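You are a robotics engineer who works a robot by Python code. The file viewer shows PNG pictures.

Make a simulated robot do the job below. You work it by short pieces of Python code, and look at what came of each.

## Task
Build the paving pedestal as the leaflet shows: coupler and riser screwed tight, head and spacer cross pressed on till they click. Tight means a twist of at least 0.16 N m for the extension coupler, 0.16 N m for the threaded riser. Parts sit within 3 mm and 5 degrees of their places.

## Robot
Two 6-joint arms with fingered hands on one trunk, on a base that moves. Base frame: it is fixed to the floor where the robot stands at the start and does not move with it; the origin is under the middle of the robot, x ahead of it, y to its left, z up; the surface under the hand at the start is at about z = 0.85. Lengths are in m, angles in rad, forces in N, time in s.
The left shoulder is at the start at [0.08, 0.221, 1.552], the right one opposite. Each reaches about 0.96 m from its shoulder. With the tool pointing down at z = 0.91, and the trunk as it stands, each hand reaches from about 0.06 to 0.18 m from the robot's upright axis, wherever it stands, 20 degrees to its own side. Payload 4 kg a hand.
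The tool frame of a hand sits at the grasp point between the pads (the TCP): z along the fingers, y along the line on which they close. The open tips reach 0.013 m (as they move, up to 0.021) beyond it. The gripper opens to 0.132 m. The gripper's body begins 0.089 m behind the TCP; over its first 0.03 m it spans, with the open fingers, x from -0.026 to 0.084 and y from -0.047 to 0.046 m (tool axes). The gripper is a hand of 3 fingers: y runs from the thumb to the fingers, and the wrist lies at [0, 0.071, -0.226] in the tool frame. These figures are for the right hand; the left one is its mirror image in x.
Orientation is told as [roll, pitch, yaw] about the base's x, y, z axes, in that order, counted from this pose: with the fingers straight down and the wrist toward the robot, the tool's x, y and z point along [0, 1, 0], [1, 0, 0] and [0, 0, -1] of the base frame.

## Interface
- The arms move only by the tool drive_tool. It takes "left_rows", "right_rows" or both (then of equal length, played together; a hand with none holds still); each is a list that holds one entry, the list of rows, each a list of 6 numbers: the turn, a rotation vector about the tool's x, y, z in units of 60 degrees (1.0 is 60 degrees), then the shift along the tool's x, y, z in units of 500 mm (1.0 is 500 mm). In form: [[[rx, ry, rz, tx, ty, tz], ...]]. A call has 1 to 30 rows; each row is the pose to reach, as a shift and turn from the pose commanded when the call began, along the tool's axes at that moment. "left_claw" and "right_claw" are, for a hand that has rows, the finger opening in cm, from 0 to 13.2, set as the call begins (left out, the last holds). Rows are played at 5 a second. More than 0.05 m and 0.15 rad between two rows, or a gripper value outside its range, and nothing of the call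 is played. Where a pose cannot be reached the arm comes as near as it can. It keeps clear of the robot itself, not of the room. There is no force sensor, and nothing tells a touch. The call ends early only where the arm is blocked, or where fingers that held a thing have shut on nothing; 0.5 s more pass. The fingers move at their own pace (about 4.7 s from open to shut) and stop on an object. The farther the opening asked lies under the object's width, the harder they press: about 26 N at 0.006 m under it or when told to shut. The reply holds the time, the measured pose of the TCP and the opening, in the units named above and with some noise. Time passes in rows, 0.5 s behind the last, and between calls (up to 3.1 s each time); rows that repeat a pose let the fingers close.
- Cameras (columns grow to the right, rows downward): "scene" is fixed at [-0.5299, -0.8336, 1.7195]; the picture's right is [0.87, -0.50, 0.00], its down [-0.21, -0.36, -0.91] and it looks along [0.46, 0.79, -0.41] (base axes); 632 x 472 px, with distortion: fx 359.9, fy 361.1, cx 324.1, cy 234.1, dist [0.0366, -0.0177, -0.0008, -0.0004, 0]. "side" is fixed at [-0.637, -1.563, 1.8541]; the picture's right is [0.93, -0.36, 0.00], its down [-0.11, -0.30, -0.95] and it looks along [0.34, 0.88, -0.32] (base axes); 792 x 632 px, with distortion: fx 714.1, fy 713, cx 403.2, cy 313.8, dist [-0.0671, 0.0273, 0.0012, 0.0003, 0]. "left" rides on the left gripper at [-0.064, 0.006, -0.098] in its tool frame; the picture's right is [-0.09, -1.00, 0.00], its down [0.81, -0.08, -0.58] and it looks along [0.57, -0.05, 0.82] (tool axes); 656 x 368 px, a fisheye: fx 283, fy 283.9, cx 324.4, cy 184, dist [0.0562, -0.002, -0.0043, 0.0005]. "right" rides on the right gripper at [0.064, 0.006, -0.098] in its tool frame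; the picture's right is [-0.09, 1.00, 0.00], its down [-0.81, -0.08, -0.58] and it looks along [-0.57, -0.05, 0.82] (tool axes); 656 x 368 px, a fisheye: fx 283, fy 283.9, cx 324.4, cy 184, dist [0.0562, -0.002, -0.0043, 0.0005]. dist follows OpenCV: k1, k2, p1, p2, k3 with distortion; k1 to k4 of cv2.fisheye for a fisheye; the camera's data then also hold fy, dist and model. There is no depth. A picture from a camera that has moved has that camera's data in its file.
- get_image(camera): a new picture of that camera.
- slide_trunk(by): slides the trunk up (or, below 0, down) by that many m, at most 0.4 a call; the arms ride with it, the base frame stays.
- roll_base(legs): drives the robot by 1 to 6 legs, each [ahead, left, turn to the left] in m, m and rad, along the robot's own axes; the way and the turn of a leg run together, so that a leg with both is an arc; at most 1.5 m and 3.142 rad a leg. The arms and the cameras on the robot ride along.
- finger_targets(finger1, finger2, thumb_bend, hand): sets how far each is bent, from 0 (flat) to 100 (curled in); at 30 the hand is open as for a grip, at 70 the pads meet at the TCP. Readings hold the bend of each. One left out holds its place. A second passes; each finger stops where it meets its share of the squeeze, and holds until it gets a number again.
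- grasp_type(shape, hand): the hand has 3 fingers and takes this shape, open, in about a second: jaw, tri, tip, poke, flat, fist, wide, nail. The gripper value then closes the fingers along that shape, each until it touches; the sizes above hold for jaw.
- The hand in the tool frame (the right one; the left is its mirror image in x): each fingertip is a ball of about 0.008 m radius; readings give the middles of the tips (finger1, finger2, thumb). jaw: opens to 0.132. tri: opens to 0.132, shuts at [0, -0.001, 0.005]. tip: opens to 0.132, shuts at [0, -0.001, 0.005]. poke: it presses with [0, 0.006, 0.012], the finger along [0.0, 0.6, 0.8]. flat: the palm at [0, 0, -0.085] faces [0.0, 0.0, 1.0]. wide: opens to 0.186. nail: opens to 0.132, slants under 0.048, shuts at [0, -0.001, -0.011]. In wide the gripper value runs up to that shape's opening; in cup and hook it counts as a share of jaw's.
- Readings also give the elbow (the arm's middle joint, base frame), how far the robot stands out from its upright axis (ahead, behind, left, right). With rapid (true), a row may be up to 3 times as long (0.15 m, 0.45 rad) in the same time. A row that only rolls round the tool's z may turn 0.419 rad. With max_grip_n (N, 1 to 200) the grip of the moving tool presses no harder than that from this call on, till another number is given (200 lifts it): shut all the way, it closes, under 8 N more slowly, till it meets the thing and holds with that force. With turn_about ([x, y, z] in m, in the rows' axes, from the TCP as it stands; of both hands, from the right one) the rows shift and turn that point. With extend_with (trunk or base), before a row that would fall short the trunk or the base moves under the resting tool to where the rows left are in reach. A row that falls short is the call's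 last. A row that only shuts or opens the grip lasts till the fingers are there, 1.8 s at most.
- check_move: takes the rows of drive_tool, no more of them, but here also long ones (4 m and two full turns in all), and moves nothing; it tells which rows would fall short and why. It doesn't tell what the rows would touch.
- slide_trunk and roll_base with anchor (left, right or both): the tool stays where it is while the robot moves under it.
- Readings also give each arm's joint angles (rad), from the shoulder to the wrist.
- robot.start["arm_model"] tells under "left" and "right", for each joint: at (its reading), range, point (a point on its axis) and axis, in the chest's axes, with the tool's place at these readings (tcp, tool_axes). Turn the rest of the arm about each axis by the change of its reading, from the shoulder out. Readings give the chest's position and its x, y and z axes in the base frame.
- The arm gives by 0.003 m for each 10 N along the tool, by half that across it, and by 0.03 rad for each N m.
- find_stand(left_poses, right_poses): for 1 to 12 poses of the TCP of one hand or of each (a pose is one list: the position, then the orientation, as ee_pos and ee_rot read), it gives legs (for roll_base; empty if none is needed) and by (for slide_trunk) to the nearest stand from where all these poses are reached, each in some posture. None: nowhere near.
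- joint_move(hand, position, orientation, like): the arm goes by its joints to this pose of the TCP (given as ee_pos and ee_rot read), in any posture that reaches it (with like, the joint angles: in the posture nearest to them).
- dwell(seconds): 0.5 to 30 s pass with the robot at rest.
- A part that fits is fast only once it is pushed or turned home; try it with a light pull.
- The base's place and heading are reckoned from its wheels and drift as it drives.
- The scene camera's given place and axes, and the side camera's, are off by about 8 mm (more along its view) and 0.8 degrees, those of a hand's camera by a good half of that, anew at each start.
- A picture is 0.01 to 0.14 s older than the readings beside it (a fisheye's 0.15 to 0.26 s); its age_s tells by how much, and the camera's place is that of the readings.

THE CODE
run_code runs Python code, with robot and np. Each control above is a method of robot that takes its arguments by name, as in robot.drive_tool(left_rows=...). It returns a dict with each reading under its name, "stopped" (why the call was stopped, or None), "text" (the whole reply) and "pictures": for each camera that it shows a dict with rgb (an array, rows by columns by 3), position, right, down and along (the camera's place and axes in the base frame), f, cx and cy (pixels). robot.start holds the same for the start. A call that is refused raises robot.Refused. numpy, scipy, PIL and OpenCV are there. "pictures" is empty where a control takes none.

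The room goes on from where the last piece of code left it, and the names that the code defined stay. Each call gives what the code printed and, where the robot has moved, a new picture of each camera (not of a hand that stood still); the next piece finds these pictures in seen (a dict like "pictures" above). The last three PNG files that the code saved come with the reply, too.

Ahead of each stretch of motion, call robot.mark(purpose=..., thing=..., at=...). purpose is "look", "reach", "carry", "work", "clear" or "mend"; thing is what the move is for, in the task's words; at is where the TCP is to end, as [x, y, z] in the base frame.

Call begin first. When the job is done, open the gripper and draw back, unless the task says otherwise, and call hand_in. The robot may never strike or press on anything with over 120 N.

Request:
begin()

```text
The code runs in /workdir/runs/start0.
t: 0.0
left_ee_pos: [0.4419, 0.7768, 1.1752]
left_ee_rot: [-0.001, 0.002, -0.001]
left_opening: 0.1319
left_shape: jaw
left_bend: [30.0, 30.0, 30.0]
left_fingertips: [[-0.0114, 0.0738, 0.0051], [0.012, 0.0739, 0.0053], [0.0006, -0.0746, 0.0037]]
left_joint angles: [0.913, 1.14, 0.0, 0.456, -0.59, -1.993, -1.049]
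left_elbow: [0.2938, 0.5015, 1.4291]
right_ee_pos: [0.6743, -0.106, 1.0721]
right_ee_rot: [-0.001, 0.002, 0.0]
right_opening: 0.1319
right_shape: jaw
right_bend: [30.0, 30.0, 30.0]
right_fingertips: [[0.0118, 0.0749, 0.0044], [-0.0121, 0.0743, 0.0049], [-0.0001, -0.0749, 0.0033]]
right_joint angles: [-0.168, 1.197, 0.0, 0.021, 0.115, -1.908, 0.168]
right_elbow: [0.4328, -0.159, 1.4534]
trunk travel left (down, up): [-0.804, 0.036]
robot x, y, heading: [0.0013, 0.0011, 0.004]
stands out: [0.805, 0.29, 0.832, 0.3]
chest position: [0.0056, 0.003, 1.5554]
chest axes: [[1.0, 0.0, -0.0036], [0.0, 1.0, -0.002], [0.0036, 0.002, 1.0]]
at 0 s; pictures: scene, right, left, side
```

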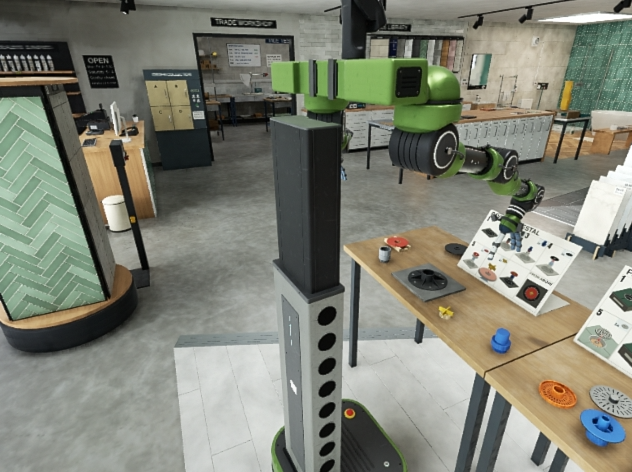

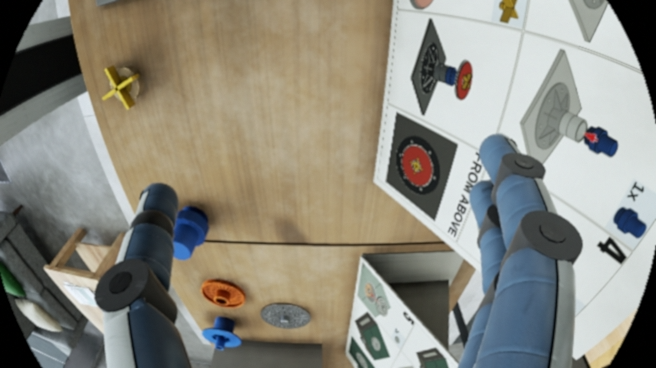

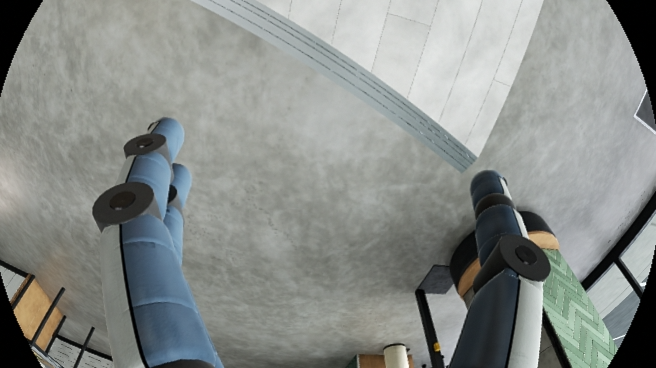

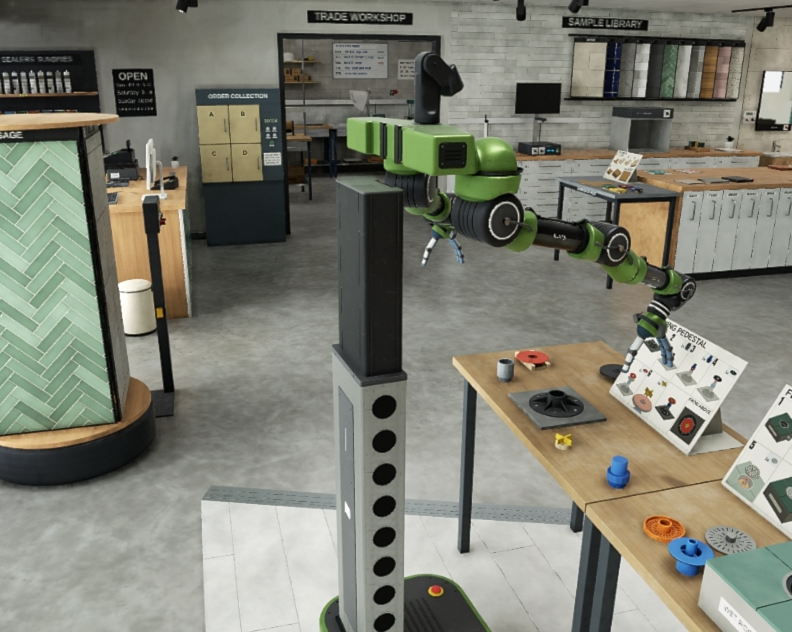

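```python
from PIL import Image
import cv2, json
S=robot.start
print(S.keys())
for k,p in S['pictures'].items():
    print(k,{a:(b if a!='rgb' else b.shape) for a,b in p.items()})
print(S['arm_model'])
def crop(p,box,s,name):
    im=Image.fromarray(p['rgb']).crop(box); im=im.resize((int(im.width*s),int(im.height*s)),Image.BICUBIC); im.save(name)
crop(S['pictures']['side'],(480,300,792,520),4,'a.png')
crop(S['pictures']['scene'],(360,190,632,380),4.5,'b.png')
crop(S['pictures']['right'],(330,0,656,300),3.5,'c.png')
```

```text
dict_keys(['stopped', 'text', 't', 'left_ee_pos', 'left_ee_rot', 'left_opening', 'left_shape', 'left_bend', 'left_fingertips', 'left_joint angles', 'left_elbow', 'right_ee_pos', 'right_ee_rot', 'right_opening', 'right_shape', 'right_bend', 'right_fingertips', 'right_joint angles', 'right_elbow', 'trunk travel left (down, up)', 'robot x, y, heading', 'stands out', 'chest position', 'chest axes', 'pictures', 'arm_model'])
scene {'position': array([-0.5299, -0.8336,  1.7195]), 'right': array([ 0.8653, -0.5012,  0.    ]), 'down': array([-0.2074, -0.3581, -0.9104]), 'along': array([ 0.4563,  0.7878, -0.4138]), 'f': 359.9, 'cx': 324.1, 'cy': 234.1, 'fy': 361.1, 'dist': array([ 0.0366, -0.0177, -0.0008, -0.0004,  0.    ]), 'model': 'radial', 'age_s': 0.034, 'rgb': (472, 632, 3)}
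right {'position': array([ 0.6797, -0.0405,  1.1714]), 'right': array([ 0.9957, -0.0922, -0.0025]), 'down': array([-0.074 , -0.8145,  0.5754]), 'along': array([-0.0551, -0.5728, -0.8179]), 'f': 283.0, 'cx': 324.4, 'cy': 184.0, 'fy': 283.9, 'dist': array([ 0.0562, -0.002 , -0.0043,  0.0005]), 'model': 'fisheye', 'age_s': 0.177, 'rgb': (368, 656, 3)}
left {'position': array([0.4474, 0.7128, 1.2733]), 'right': array([-9.956e-01, -9.390e-02,  7.000e-04]), 'down': array([-0.0764,  0.8153,  0.574 ]), 'along': array([-0.0545,  0.5714, -0.8189]), 'f': 283.0, 'cx': 324.4, 'cy': 184.0, 'fy': 283.9, 'dist': array([ 0.0562, -0.002 , -0.0043,  0.0005]), 'model': 'fisheye', 'age_s': 0.247, 'rgb': (368, 656, 3)}
side {'position': array([-0.637 , -1.563 ,  1.8541]), 'right': array([ 0.9324, -0.3615,  0.    ]), 'down': array([-0.1149, -0.2962, -0.9482]), 'along': array([ 0.3428,  0.8841, -0.3177]), 'f': 714.1, 'cx': 403.2, 'cy': 313.8, 'fy': 713.0, 'dist': array([-0.0671,  0.0273,  0.0012,  0.0003,  0.    ]), 'model': 'radial', 'age_s': 0.097, 'rgb': (632, 792, 3)}
{'left': {'at': [0.91351, 1.13953, 0.0, 0.45501, -0.58992, -1.99282, -1.04964], 'range': [[-1.8675, 1.8675], [-1.15192, 2.16421], [0.0, 0.0], [0.03491, 2.56563], [-2.86234, 2.86234], [-2.00713, 2.00713], [-3.00197, 3.00197]], 'point': [[0.0741, 0.2176, 0.1005], [0.0745, 0.2178, -0.0032], [0.1371, 0.2988, -0.0498], [0.2927, 0.5003, -0.1241], [0.3602, 0.5877, -0.159], [0.5023, 0.7717, -0.1526], [0.4576, 0.7718, -0.2065]], 'axis': [[-0.0036, -0.002, 1.0], [0.7917, -0.611, 0.0016], [0.0, 0.0, 0.0], [0.7917, -0.611, 0.0016], [-0.6107, -0.7914, -0.0276], [0.6679, -0.4961, -0.5547], [0.6381, -0.0018, 0.7699]], 'slides': [False, False, False, False, False, False, False], 'tcp': [0.4329, 0.7723, -0.3786], 'tool_axes': [[-0.0004, 1.0, 0.0026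], [1.0, 0.0004, 0.0061], [0.0061, 0.0026, -1.0]]}, 'right': {'at': [-0.16808, 1.19782, 0.0, 0.02025, 0.11449, -1.90782, 0.16685], 'range': [[-1.8675, 1.8675], [-1.15192, 2.16421], [0.0, 0.0], [0.03491, 2.56563], [-2.86234, 2.86234], [-2.00713, 2.00713], [-3.00197, 3.00197]], 'point': [[0.0741, -0.2241, 0.0996], [0.0745, -0.2239, -0.004], [0.1779, -0.2063, -0.0446], [0.4327, -0.1629, -0.1039], [0.5213, -0.1478, -0.177], [0.7368, -0.1111, -0.2565], [0.692, -0.111, -0.3102]], 'axis': [[0.0036, 0.002, -1.0], [0.1673, -0.9859, -0.0014], [0.0, 0.0, 0.0], [0.1673, -0.9859, -0.0014], [0.9264, 0.1577, -0.3419], [0.1277, -0.9858, -0.1088], [-0.6406, 0.0018, -0.7679]], 'slides': [False, False, False, False, False, False, False], 'tcp': [0.6667, -0.1106, -0.4823], 'tool_axes': [[-0.0002, 1.0, 0.0024], [1.0, 0.0002, 0.0029], [0.0029, 0.0024, -1.0]]}}
at 0 s; pictures: a.png, b.png, c.png
```

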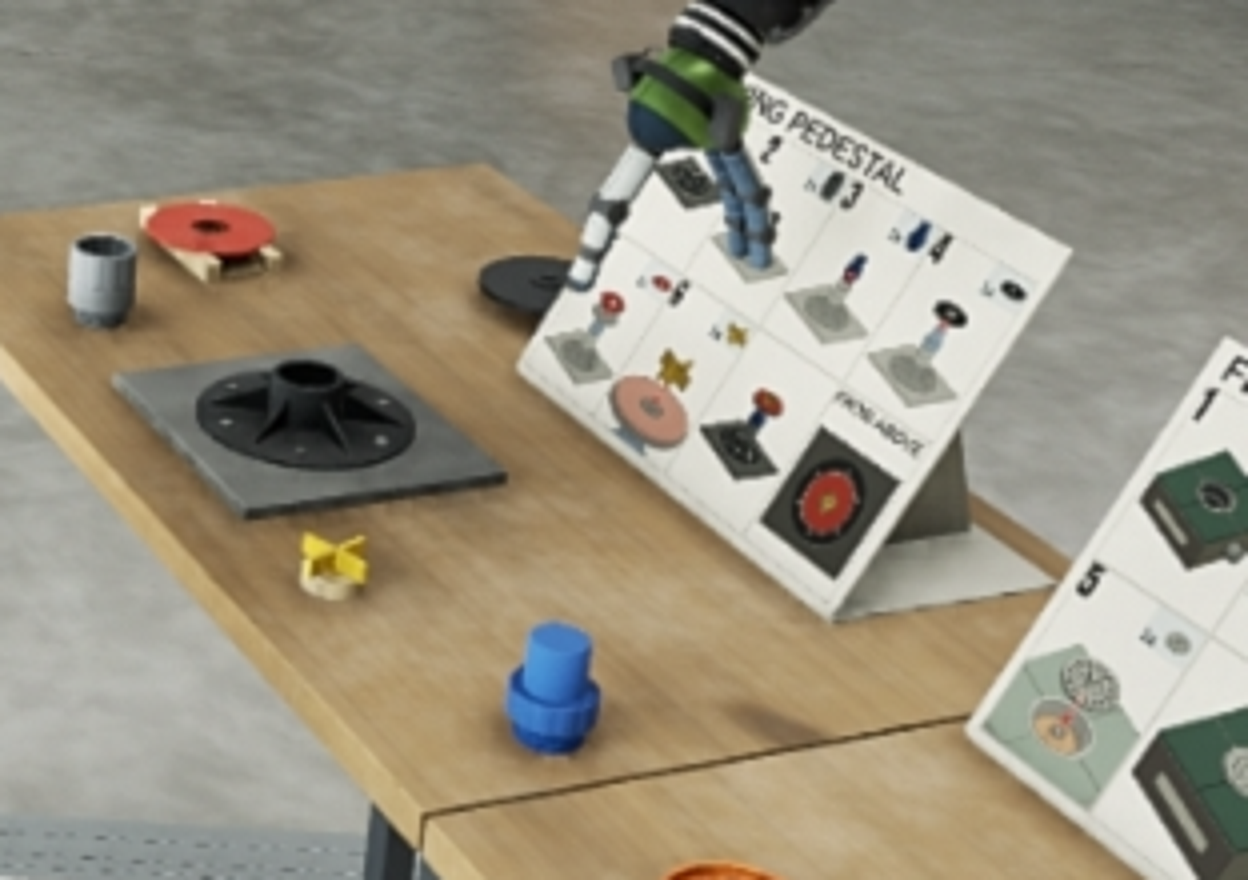

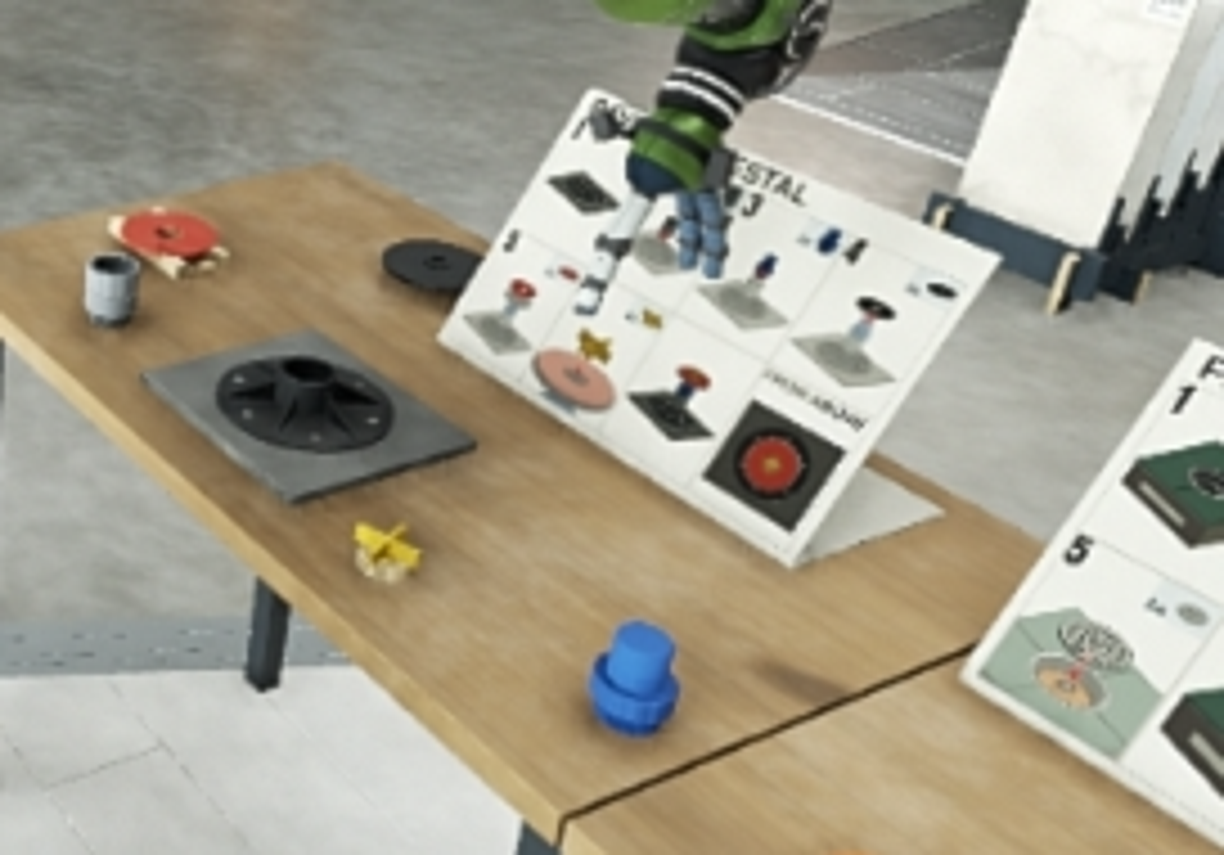

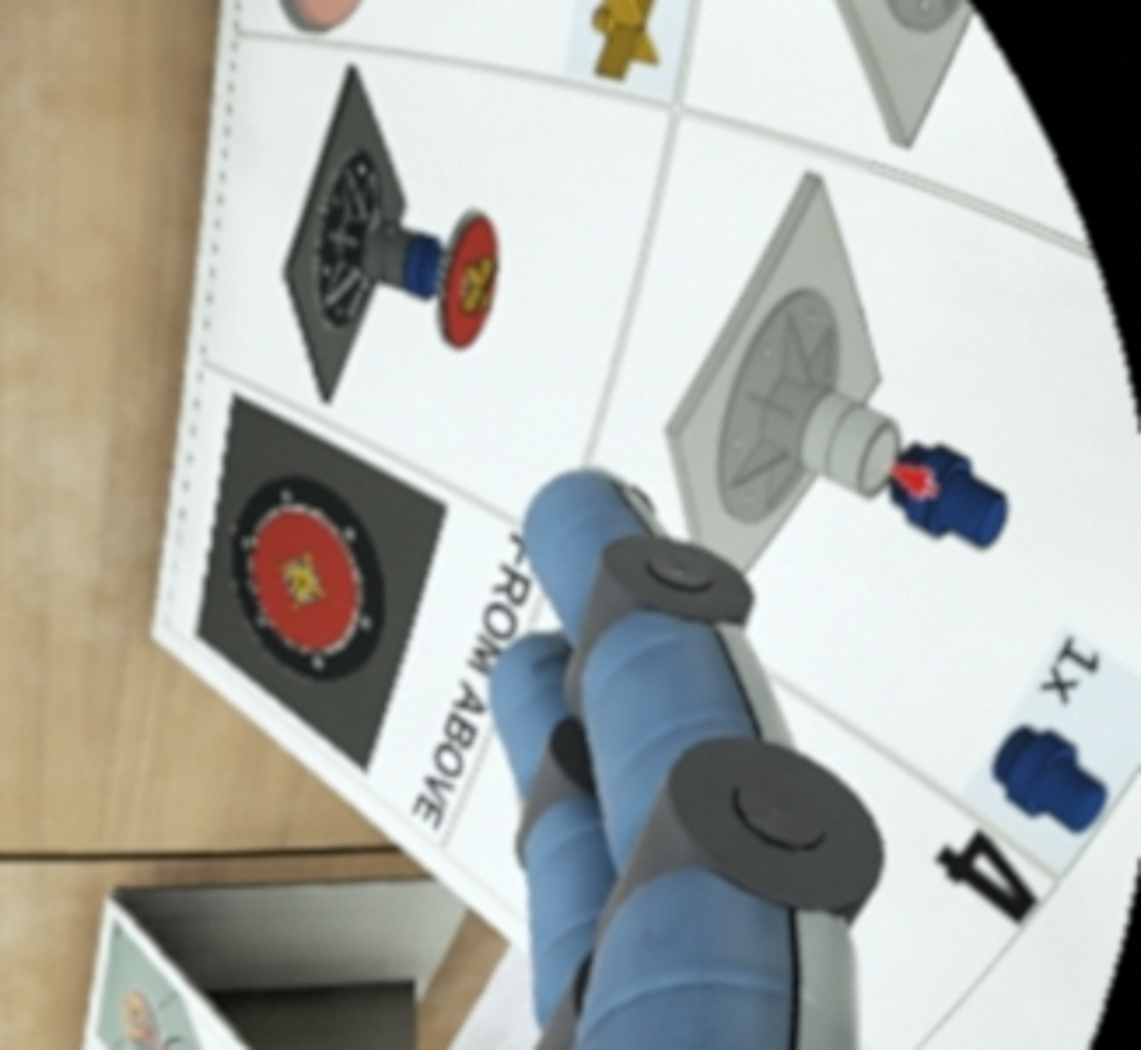

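```python
from scipy.spatial.transform import Rotation as Rot
from scipy.optimize import least_squares
def K(p): return np.array([[p['f'],0,p['cx']],[0,p.get('fy',p['f']),p['cy']],[0,0,1.]])
def Rm(p):
    R=np.array([p['right'],p['down'],p['along']],float).T
    u,s,vt=np.linalg.svd(R); return u@vt
def ray(p,uv):
    uv=np.array(uv,float).reshape(-1,1,2)
    if p['model']=='fisheye':
        x=(uv[:,0,0]-p['cx'])/p['f']; y=(uv[:,0,1]-p['cy'])/p['fy']; td=np.hypot(x,y); k=p['dist']; t=td.copy()
        for i in range(20): t=td/(1+k[0]*t**2+k[1]*t**4+k[2]*t**6+k[3]*t**8)
        s=np.sin(t)/np.maximum(td,1e-9); d=np.c_[x*s,y*s,np.cos(t)]
    else:
        n=cv2.undistortPoints(uv,K(p),np.array(p['dist'],float)).reshape(-1,2); d=np.c_[n,np.ones(len(n))]; d/=np.linalg.norm(d,axis=1)[:,None]
    return d@Rm(p).T
def proj(p,X):
    X=np.array(X,float).reshape(-1,3); c=(X-p['position'])@Rm(p)
    if p['model']=='fisheye':
        r=np.hypot(c[:,0],c[:,1]); t=np.arctan2(r,c[:,2]); k=p['dist']; td=t*(1+k[0]*t**2+k[1]*t**4+k[2]*t**6+k[3]*t**8); s=td/np.maximum(r,1e-9)
        return np.c_[c[:,0]*s*p['f']+p['cx'],c[:,1]*s*p['fy']+p['cy']]
    return cv2.projectPoints(c,np.zeros(3),np.zeros(3),K(p),np.array(p['dist'],float))[0].reshape(-1,2)
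def onz(p,uv,z):
    d=ray(p,uv); t=(z-p['position'][2])/d[:,2]; return p['position']+d*t[:,None]
def tri(*obs):
    A=np.zeros((3,3)); b=np.zeros(3)
    for p,uv in obs:
        d=ray(p,uv)[0]; M=np.eye(3)-np.outer(d,d); A+=M; b+=M@p['position']
    X=np.linalg.solve(A,b); return X,[np.round(proj(p,X)[0]-uv,1) for p,uv in obs]
def getpic(cam,n=1):
    ps=[robot.get_image(camera=cam)['pictures'][cam] for i in range(n)]
    p=dict(ps[-1]); p['rgb']=np.clip(np.mean([q['rgb'].astype(float) for q in ps],0)+.5,0,255).astype(np.uint8)
    for k in ['position','right','down','along']: p[k]=np.mean([q[k] for q in ps],0)
    return p
from PIL import ImageDraw
def view(p,box,s,name,pts=None,curves=None,grid=10,gamma=1.0):
    a=p['rgb']
    if gamma!=1: a=(255*(a/255.)**gamma).astype(np.uint8)
    im=Image.fromarray(a).crop(box); im=im.resize((int(im.width*s),int(im.height*s)),Image.BICUBIC)
    d=ImageDraw.Draw(im)
    T=lambda u,v:((u+.5-box[0])*s,(v+.5-box[1])*s)
    if grid:
        for u in range(-(-box[0]//grid)*grid,box[2],grid):
            x=T(u,0)[0]; d.line([x,0,x,7],fill=(255,0,255)); d.text((x+2,7),str(u),fill=(255,0,255))
        for v in range(-(-box[1]//grid)*grid,box[3],grid):
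            y=T(0,v)[1]; d.line([0,y,7,y],fill=(255,0,255)); d.text((9,y-5),str(v),fill=(255,0,255))
    if pts is not None:
        for u,v in pts:
            x,y=T(u,v); d.ellipse([x-2,y-2,x+2,y+2],outline=(0,255,0))
    if curves is not None:
        for c in curves: d.line([T(u,v) for u,v in c],fill=(0,255,0),width=1)
    if name: im.save(name)
    return im
np.set_printoptions(precision=4,suppress=True,linewidth=160)
r=robot.get_image(camera='side'); print(r['text'])
P0={c:getpic(c,6) for c in ['side','scene','right']}
view(P0['side'],(485,340,645,460),8,'a.png'); view(P0['scene'],(370,228,480,328),11,'b.png');view(P0['side'],(600,310,760,500),6,'c.png')
print(robot.get_image(camera='side')['text'])
```

```text
taken
taken
at 0 s; pictures: a.png, b.png, c.png
```

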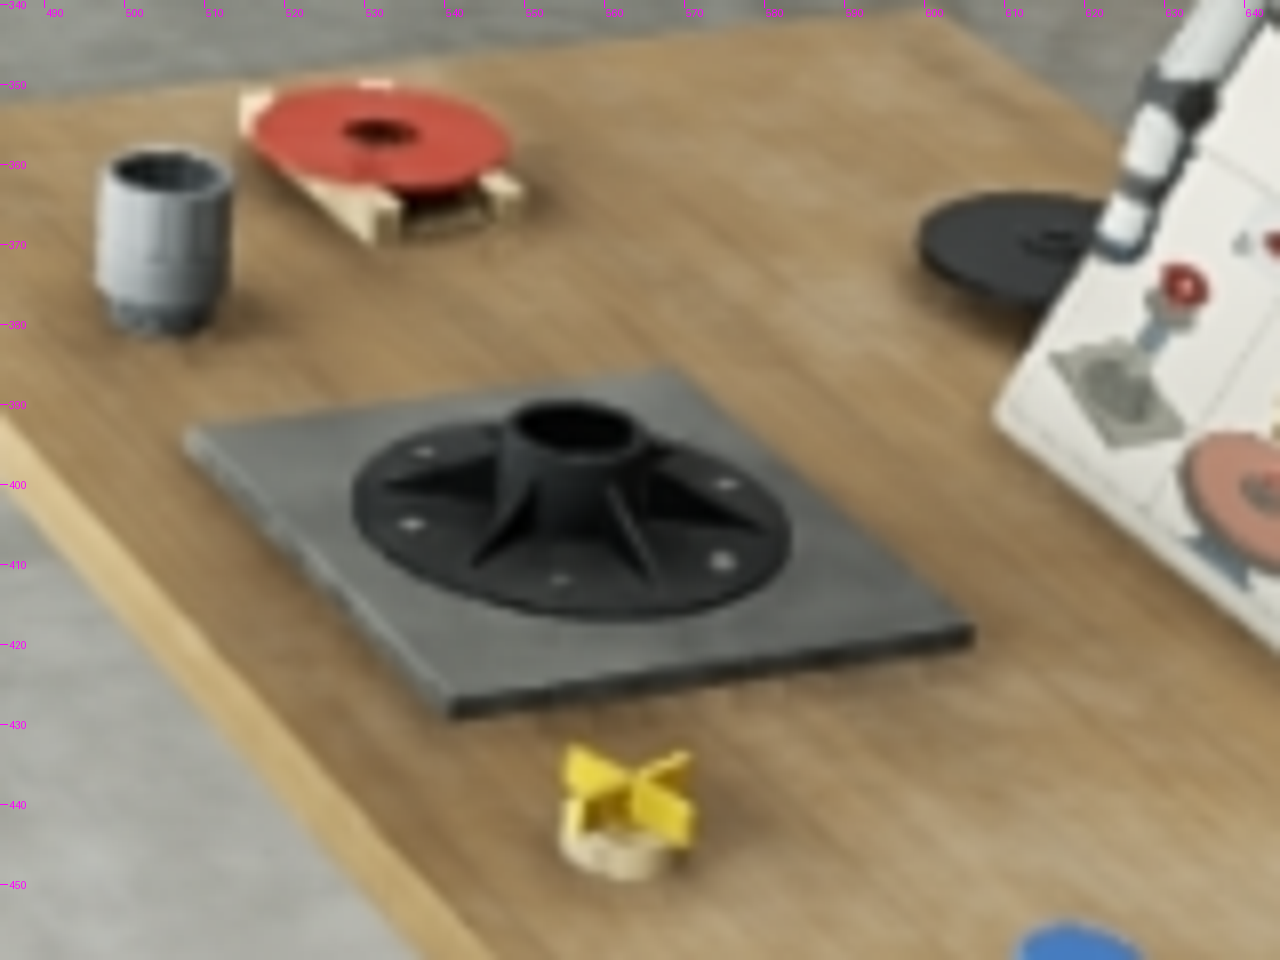

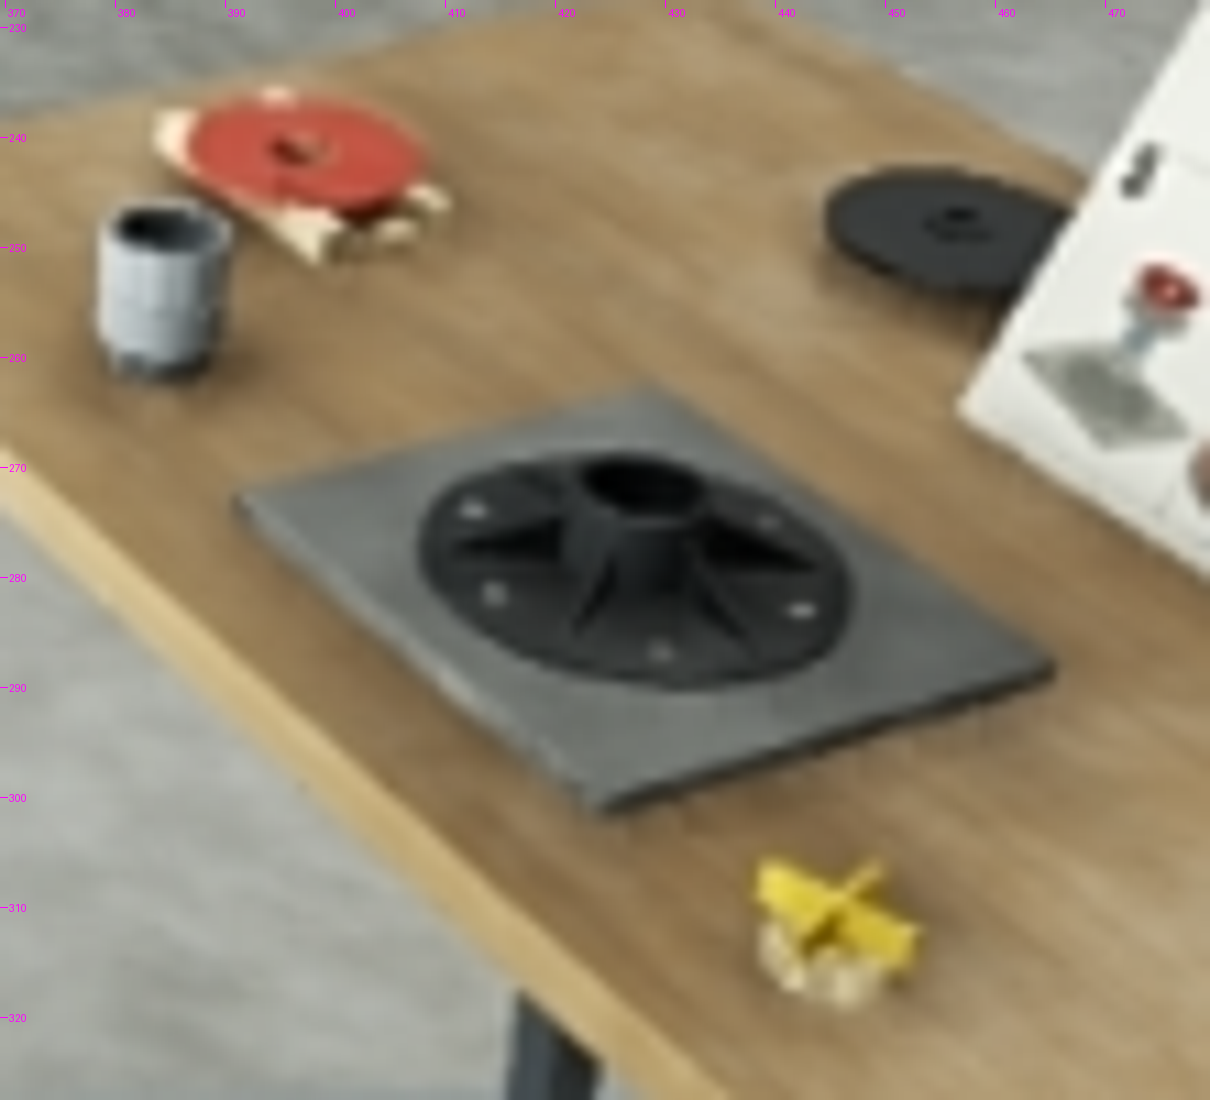

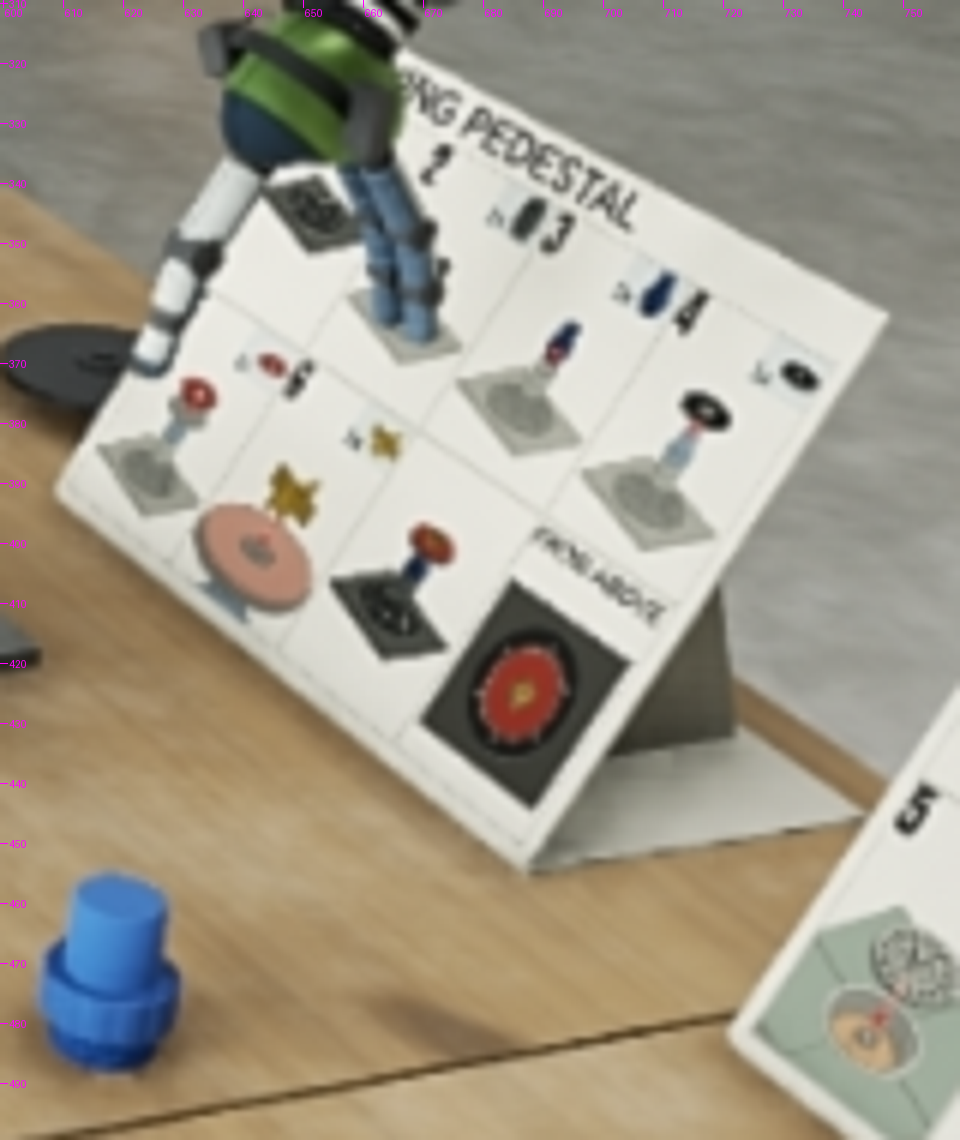

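```python
sd,sc,rh=P0['side'],P0['scene'],P0['right']
def A(x,y): return (485+x/8-.5,340+y/8-.5)
def B(x,y): return (370+x/11-.5,228+y/11-.5)
pts={'coupler_top':(A(167,170),B(166,226)),'red':(A(380,132),B(303,150)),'base_top':(A(574,428),B(642,485)),'head':(A(1050,238),B(958,216)),
'cross':(A(630,778),B(836,892)),'slab_nl':(A(452,703),B(600,803)),'slab_nr':(A(975,624),B(1057,660)),'slab_fl':(A(184,431),B(233,494)),'slab_fr':(A(668,366),B(648,381)),'leaf_bl':(A(993,415),B(957,410))}
for k,(a,b) in pts.items():
    X,e=tri((sd,a),(sc,b)); print(k,X,e, onz(sd,a,.85),onz(sc,b,.85))
view(rh,(60,0,260,130),6,'a.png'); view(rh,(130,170,330,330),6,'b.png')
view(sc,(450,200,600,380),6,'c.png')
```

```text
coupler_top [0.4255 0.2776 0.9947] [array([ 0.3, -0.5]), array([-0.2,  0.4])] [[0.6011 0.5835 0.85  ]] [[0.6198 0.5023 0.85  ]]
red [0.5806 0.3695 0.9537] [array([ 0.2, -0.4]), array([-0.1,  0.3])] [[0.7178 0.5885 0.85  ]] [[0.7343 0.5351 0.85  ]]
base_top [0.4798 0.0633 0.966 ] [array([ 0.4, -0.7]), array([-0.3,  0.5])] [[0.6213 0.2713 0.85  ]] [[0.6399 0.2044 0.85  ]]
head [0.7846 0.1815 0.9493] [array([ 0.4, -0.9]), array([-0.2,  0.7])] [[0.9339 0.3662 0.85  ]] [[0.9615 0.3172 0.85  ]]
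cross [ 0.3875 -0.121   0.9322] [array([ 0.7, -1.1]), array([-0.5,  0.8])] [[0.4732 0.0027 0.85  ]] [[ 0.4893 -0.0436  0.85  ]]
slab_nl [ 0.3732 -0.0314  0.9189] [array([ 0.5, -0.7]), array([-0.3,  0.6])] [[0.4436 0.0778 0.85  ]] [[0.455  0.0398 0.85  ]]
slab_nr [ 0.5821 -0.0485  0.9191] [array([ 0.4, -0.8]), array([-0.3,  0.6])] [[0.6675 0.0593 0.85  ]] [[0.683  0.0219 0.85  ]]
slab_fl [0.3803 0.1749 0.9339] [array([ 0.5, -0.8]), array([-0.3,  0.6])] [[0.4682 0.3284 0.85  ]] [[0.4826 0.2862 0.85  ]]
slab_fr [0.5937 0.1685 0.9282] [array([ 0.3, -0.7]), array([-0.2,  0.5])] [[0.6933 0.3104 0.85  ]] [[0.7094 0.2707 0.85  ]]
leaf_bl [0.7004 0.1012 0.9176] [array([ 0.3, -0.7]), array([-0.2,  0.5])] [[0.7927 0.2174 0.85  ]] [[0.8087 0.1828 0.85  ]]
at 0 s; pictures: a.png, b.png, c.png
```

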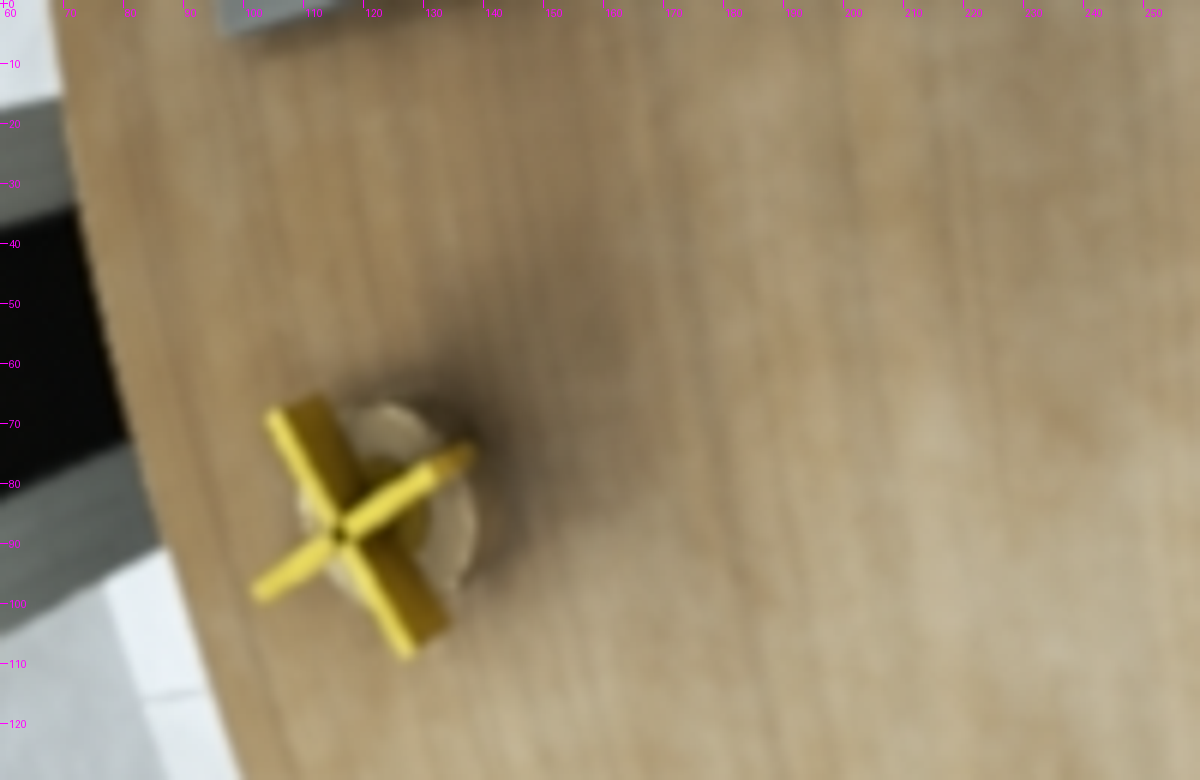

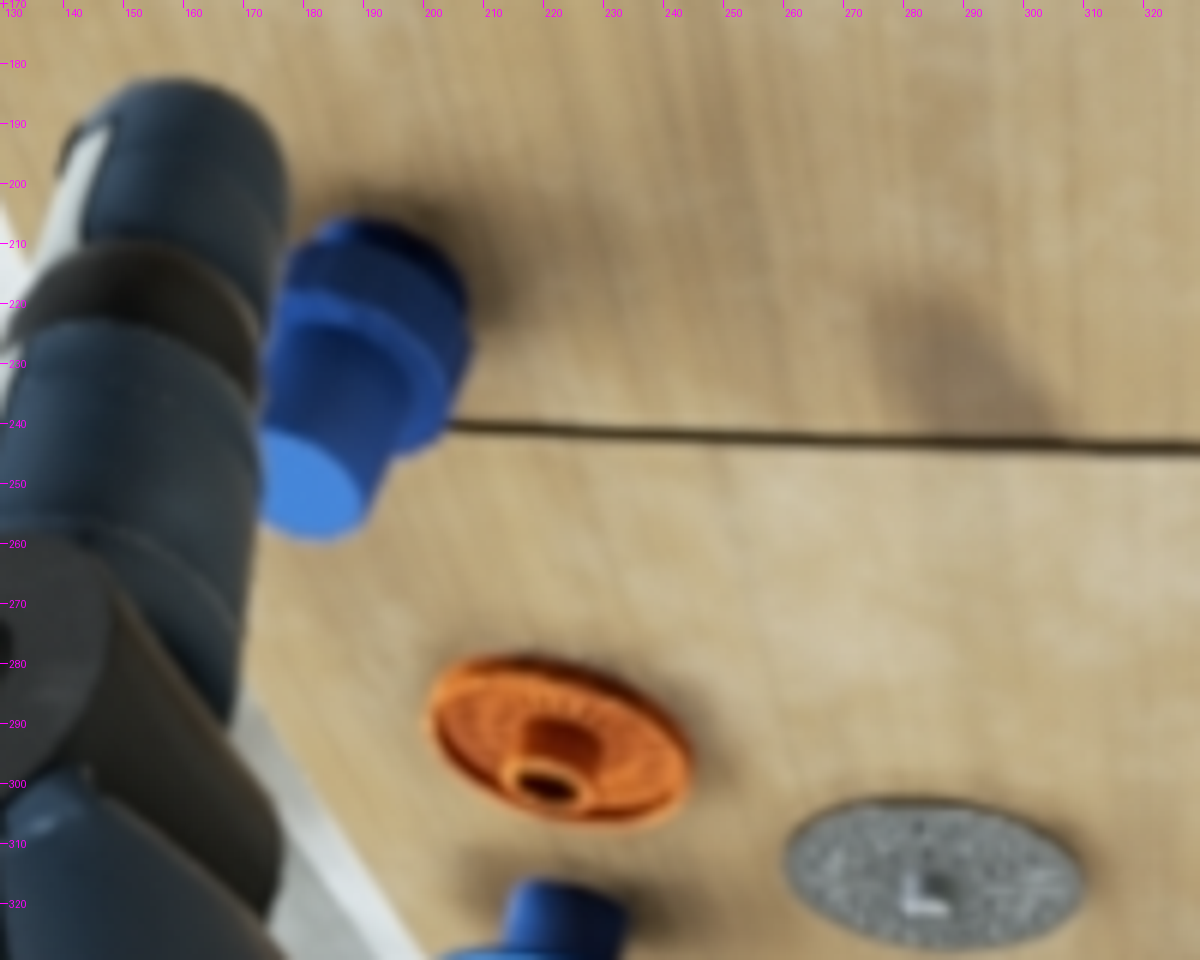

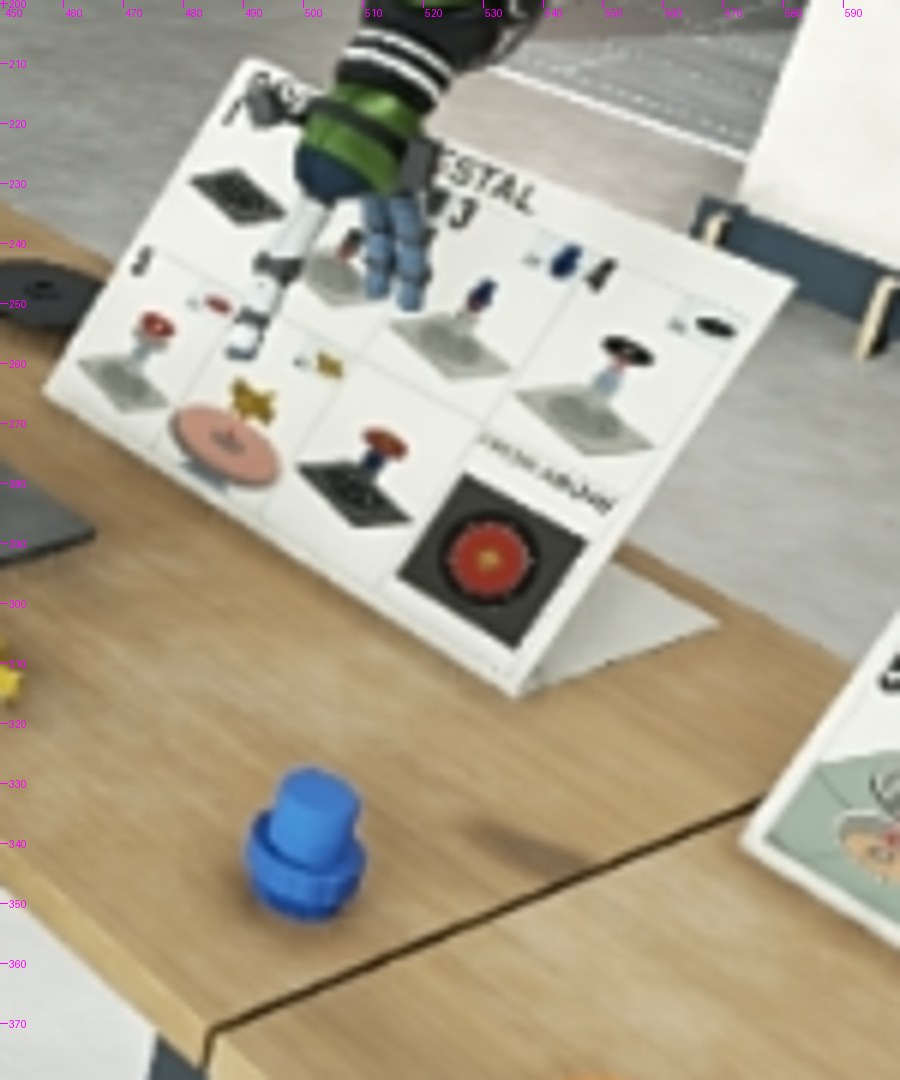

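```python
ims=[view(sd,(410,215,480,275),8,None),view(sd,(610,330,680,390),8,None),view(sc,(325,140,395,200),8,None),view(sc,(475,215,545,275),8,None)]
W=Image.new('RGB',(1120,960))
for i,im in enumerate(ims): W.paste(im,((i%2)*560,(i//2)*480))
W.save('a.png')
view(rh,(340,0,540,280),4.5,'b.png')
ims=[view(sd,(570,470,770,590),5,None),view(sc,(470,340,632,460),5,None)]
W=Image.new('RGB',(1000,1200))
for i,im in enumerate(ims): W.paste(im,(0,i*600))
W.save('c.png')
R0=np.array([[0,1,0],[1,0,0],[0,0,-1.]]).T
def Rtool(rpy): return Rot.from_euler('xyz',rpy).as_matrix()@R0
for h in ['left','right']:
    T=np.array(S[h+'_ee_pos'])+np.array(S[h+'_fingertips'])@Rtool(S[h+'_ee_rot']).T
    print(h,T,proj(sd,T),proj(sc,T),proj(S['pictures'][h],T))
```

```text
left [[0.5157 0.7653 1.17  ]
 [0.5158 0.7887 1.1697]
 [0.3673 0.7775 1.1716]] [[465.4505 267.5705]
 [462.7586 266.1447]
 [427.702  270.0399]] [[343.0594 180.8844]
 [340.77   179.8869]
 [318.2135 183.9721]] [[157.9586 134.3257]
 [167.9101 178.2191]
 [477.828  185.0522]]
right [[ 0.7492 -0.0942  1.0675]
 [ 0.7486 -0.1181  1.0671]
 [ 0.5994 -0.1061  1.0689]] [[669.5651 366.8408]
 [675.1347 370.0663]
 [629.6851 375.618 ]] [[510.0691 250.1184]
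 [515.5608 252.6775]
 [487.5061 260.1492]] [[492.3846 136.0721]
 [480.5261 180.0372]
 [172.1568 184.8827]]
at 0 s; pictures: a.png, b.png, c.png
```

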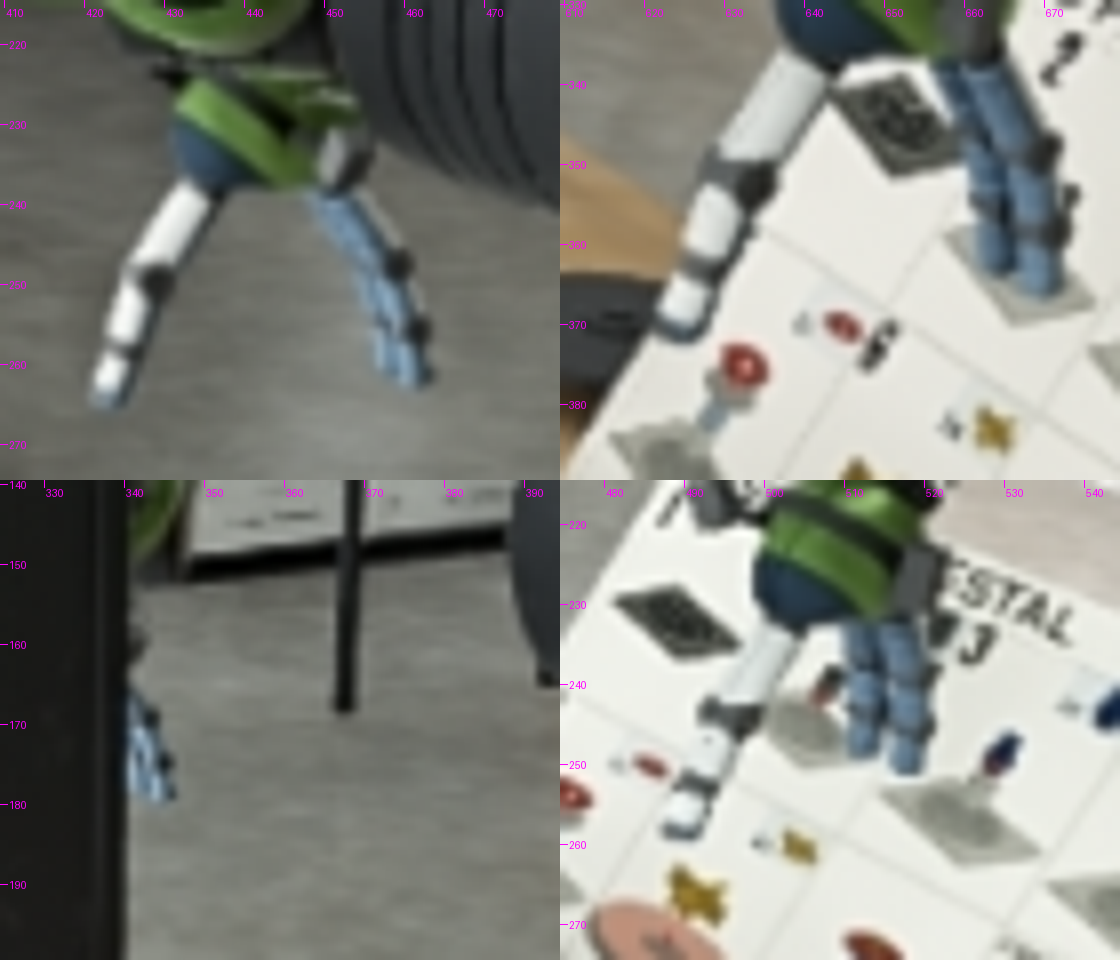

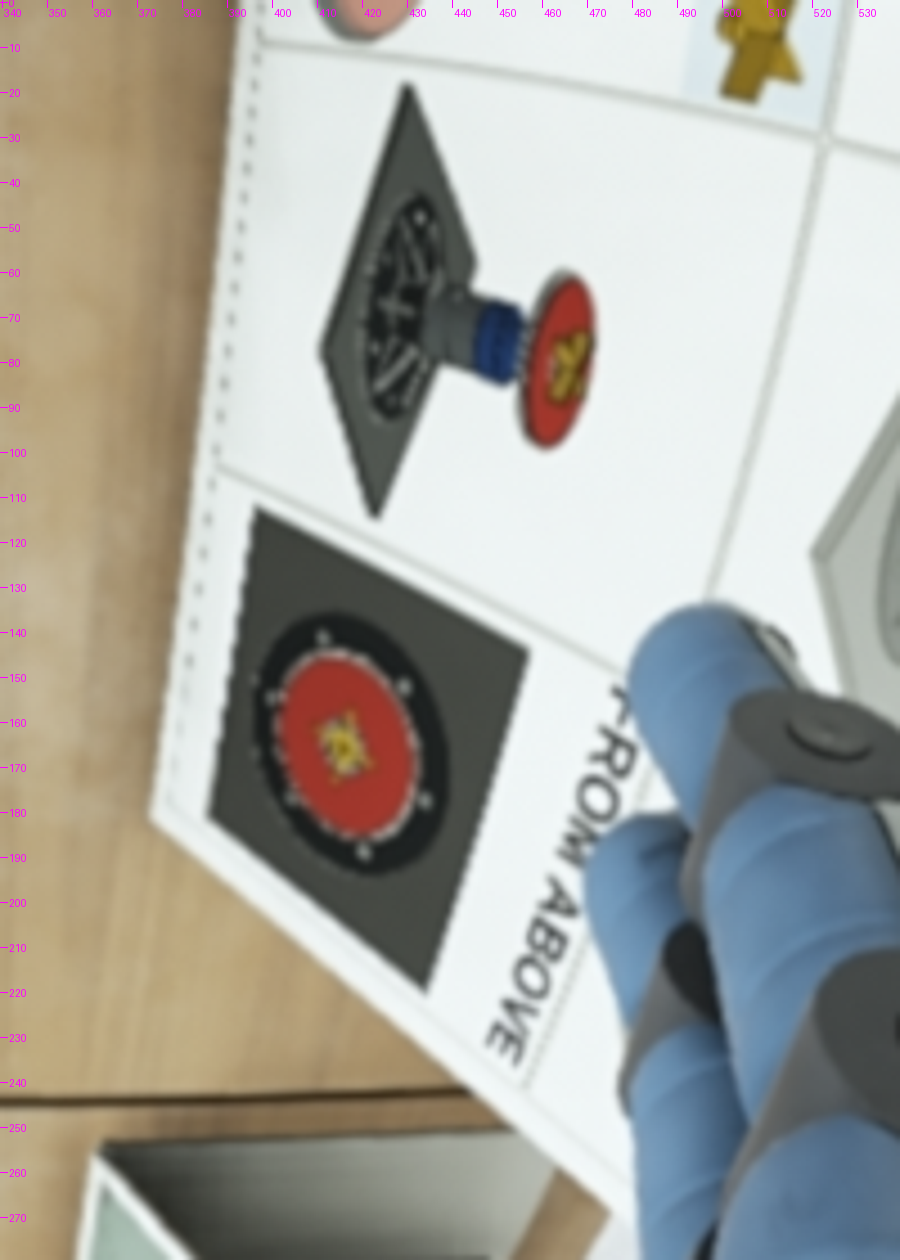

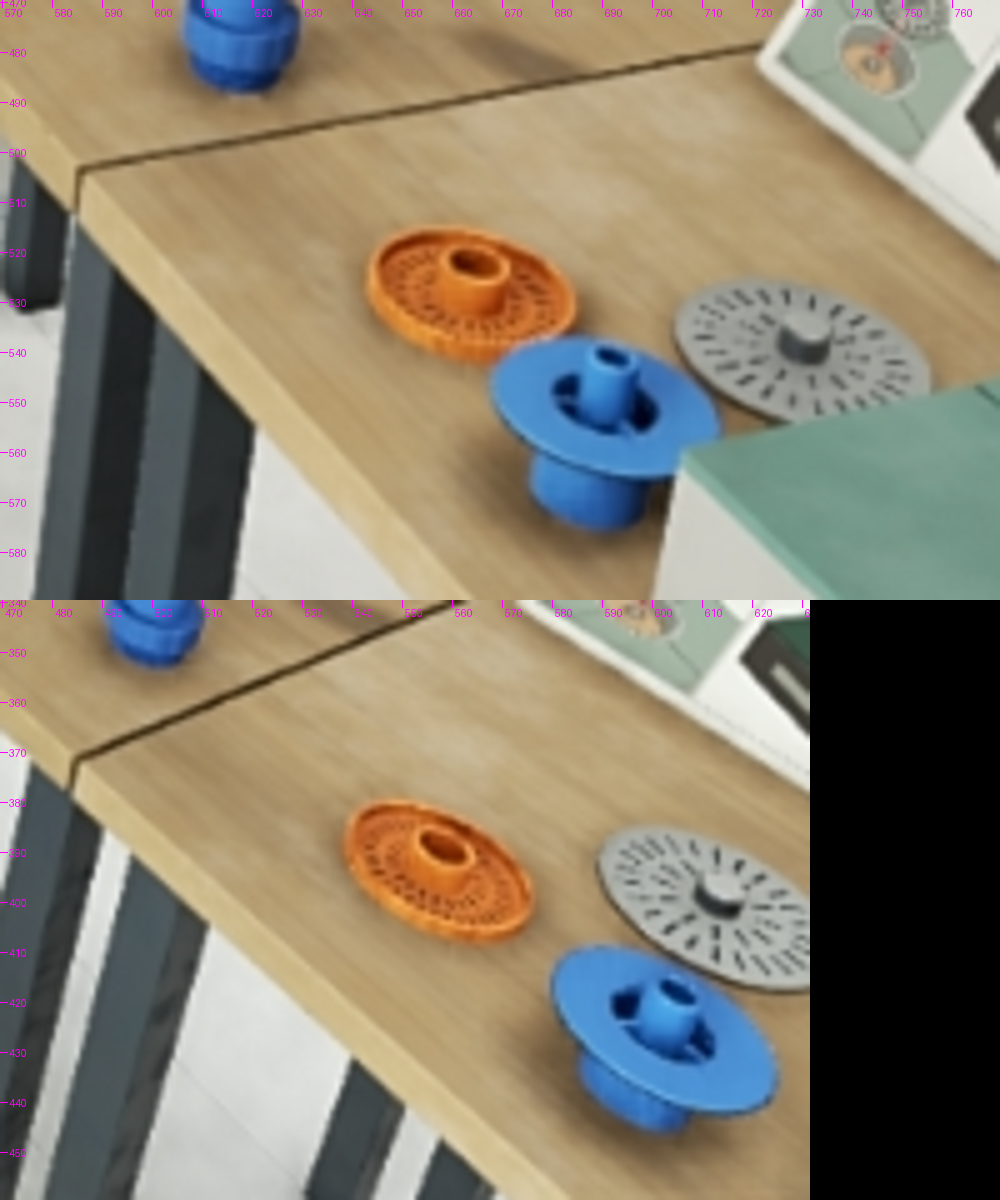

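```python
lh=getpic('left',4)
ims=[view(rh,(460,120,540,220),6,None),view(rh,(120,160,200,260),6,None),view(lh,(130,105,210,205),6,None),view(lh,(450,150,530,250),6,None)]
W=Image.new('RGB',(960,1200))
for i,im in enumerate(ims): W.paste(im,((i%2)*480,(i//2)*600))
W.save('a.png')
def sheet(ims,name,cols=2):
    w=max(i.width for i in ims);h=max(i.height for i in ims);rows=-(-len(ims)//cols)
    W=Image.new('RGB',(w*cols,h*rows))
    for i,im in enumerate(ims): W.paste(im,((i%cols)*w,(i//cols)*h))
    W.save(name)
sheet([view(sd,(640,380,730,470),7,None),view(sc,(490,255,560,325),9,None),view(sd,(595,445,645,495),12,None),view(sc,(480,320,520,360),15,None)],'b.png')
for h,p in [('right',rh),('left',lh)]:
    R=Rtool(S[h+'_ee_rot']); print(R.T@(p['position']-S[h+'_ee_pos']),'\n',R.T@Rm(p))
print(robot.get_image(camera='right').keys())
for i in range(3): print(robot.get_image(camera='right')['pictures']['right']['position'])
```

```text
[ 0.0654  0.0052 -0.0994] 
 [[-0.0922 -0.8151 -0.572 ]
 [ 0.9957 -0.0751 -0.0535]
 [ 0.0006 -0.5744  0.8185]]
[-0.0641  0.0054 -0.098 ] 
 [[-0.0949  0.8146  0.5722]
 [-0.9955 -0.0784 -0.0534]
 [ 0.0013 -0.5746  0.8184]]
dict_keys(['stopped', 'text', 'taken', 'pictures'])
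[ 0.6797 -0.0405  1.1714]
[ 0.6797 -0.0405  1.1714]
[ 0.6797 -0.0405  1.1714]
at 0 s; pictures: a.png, b.png
```

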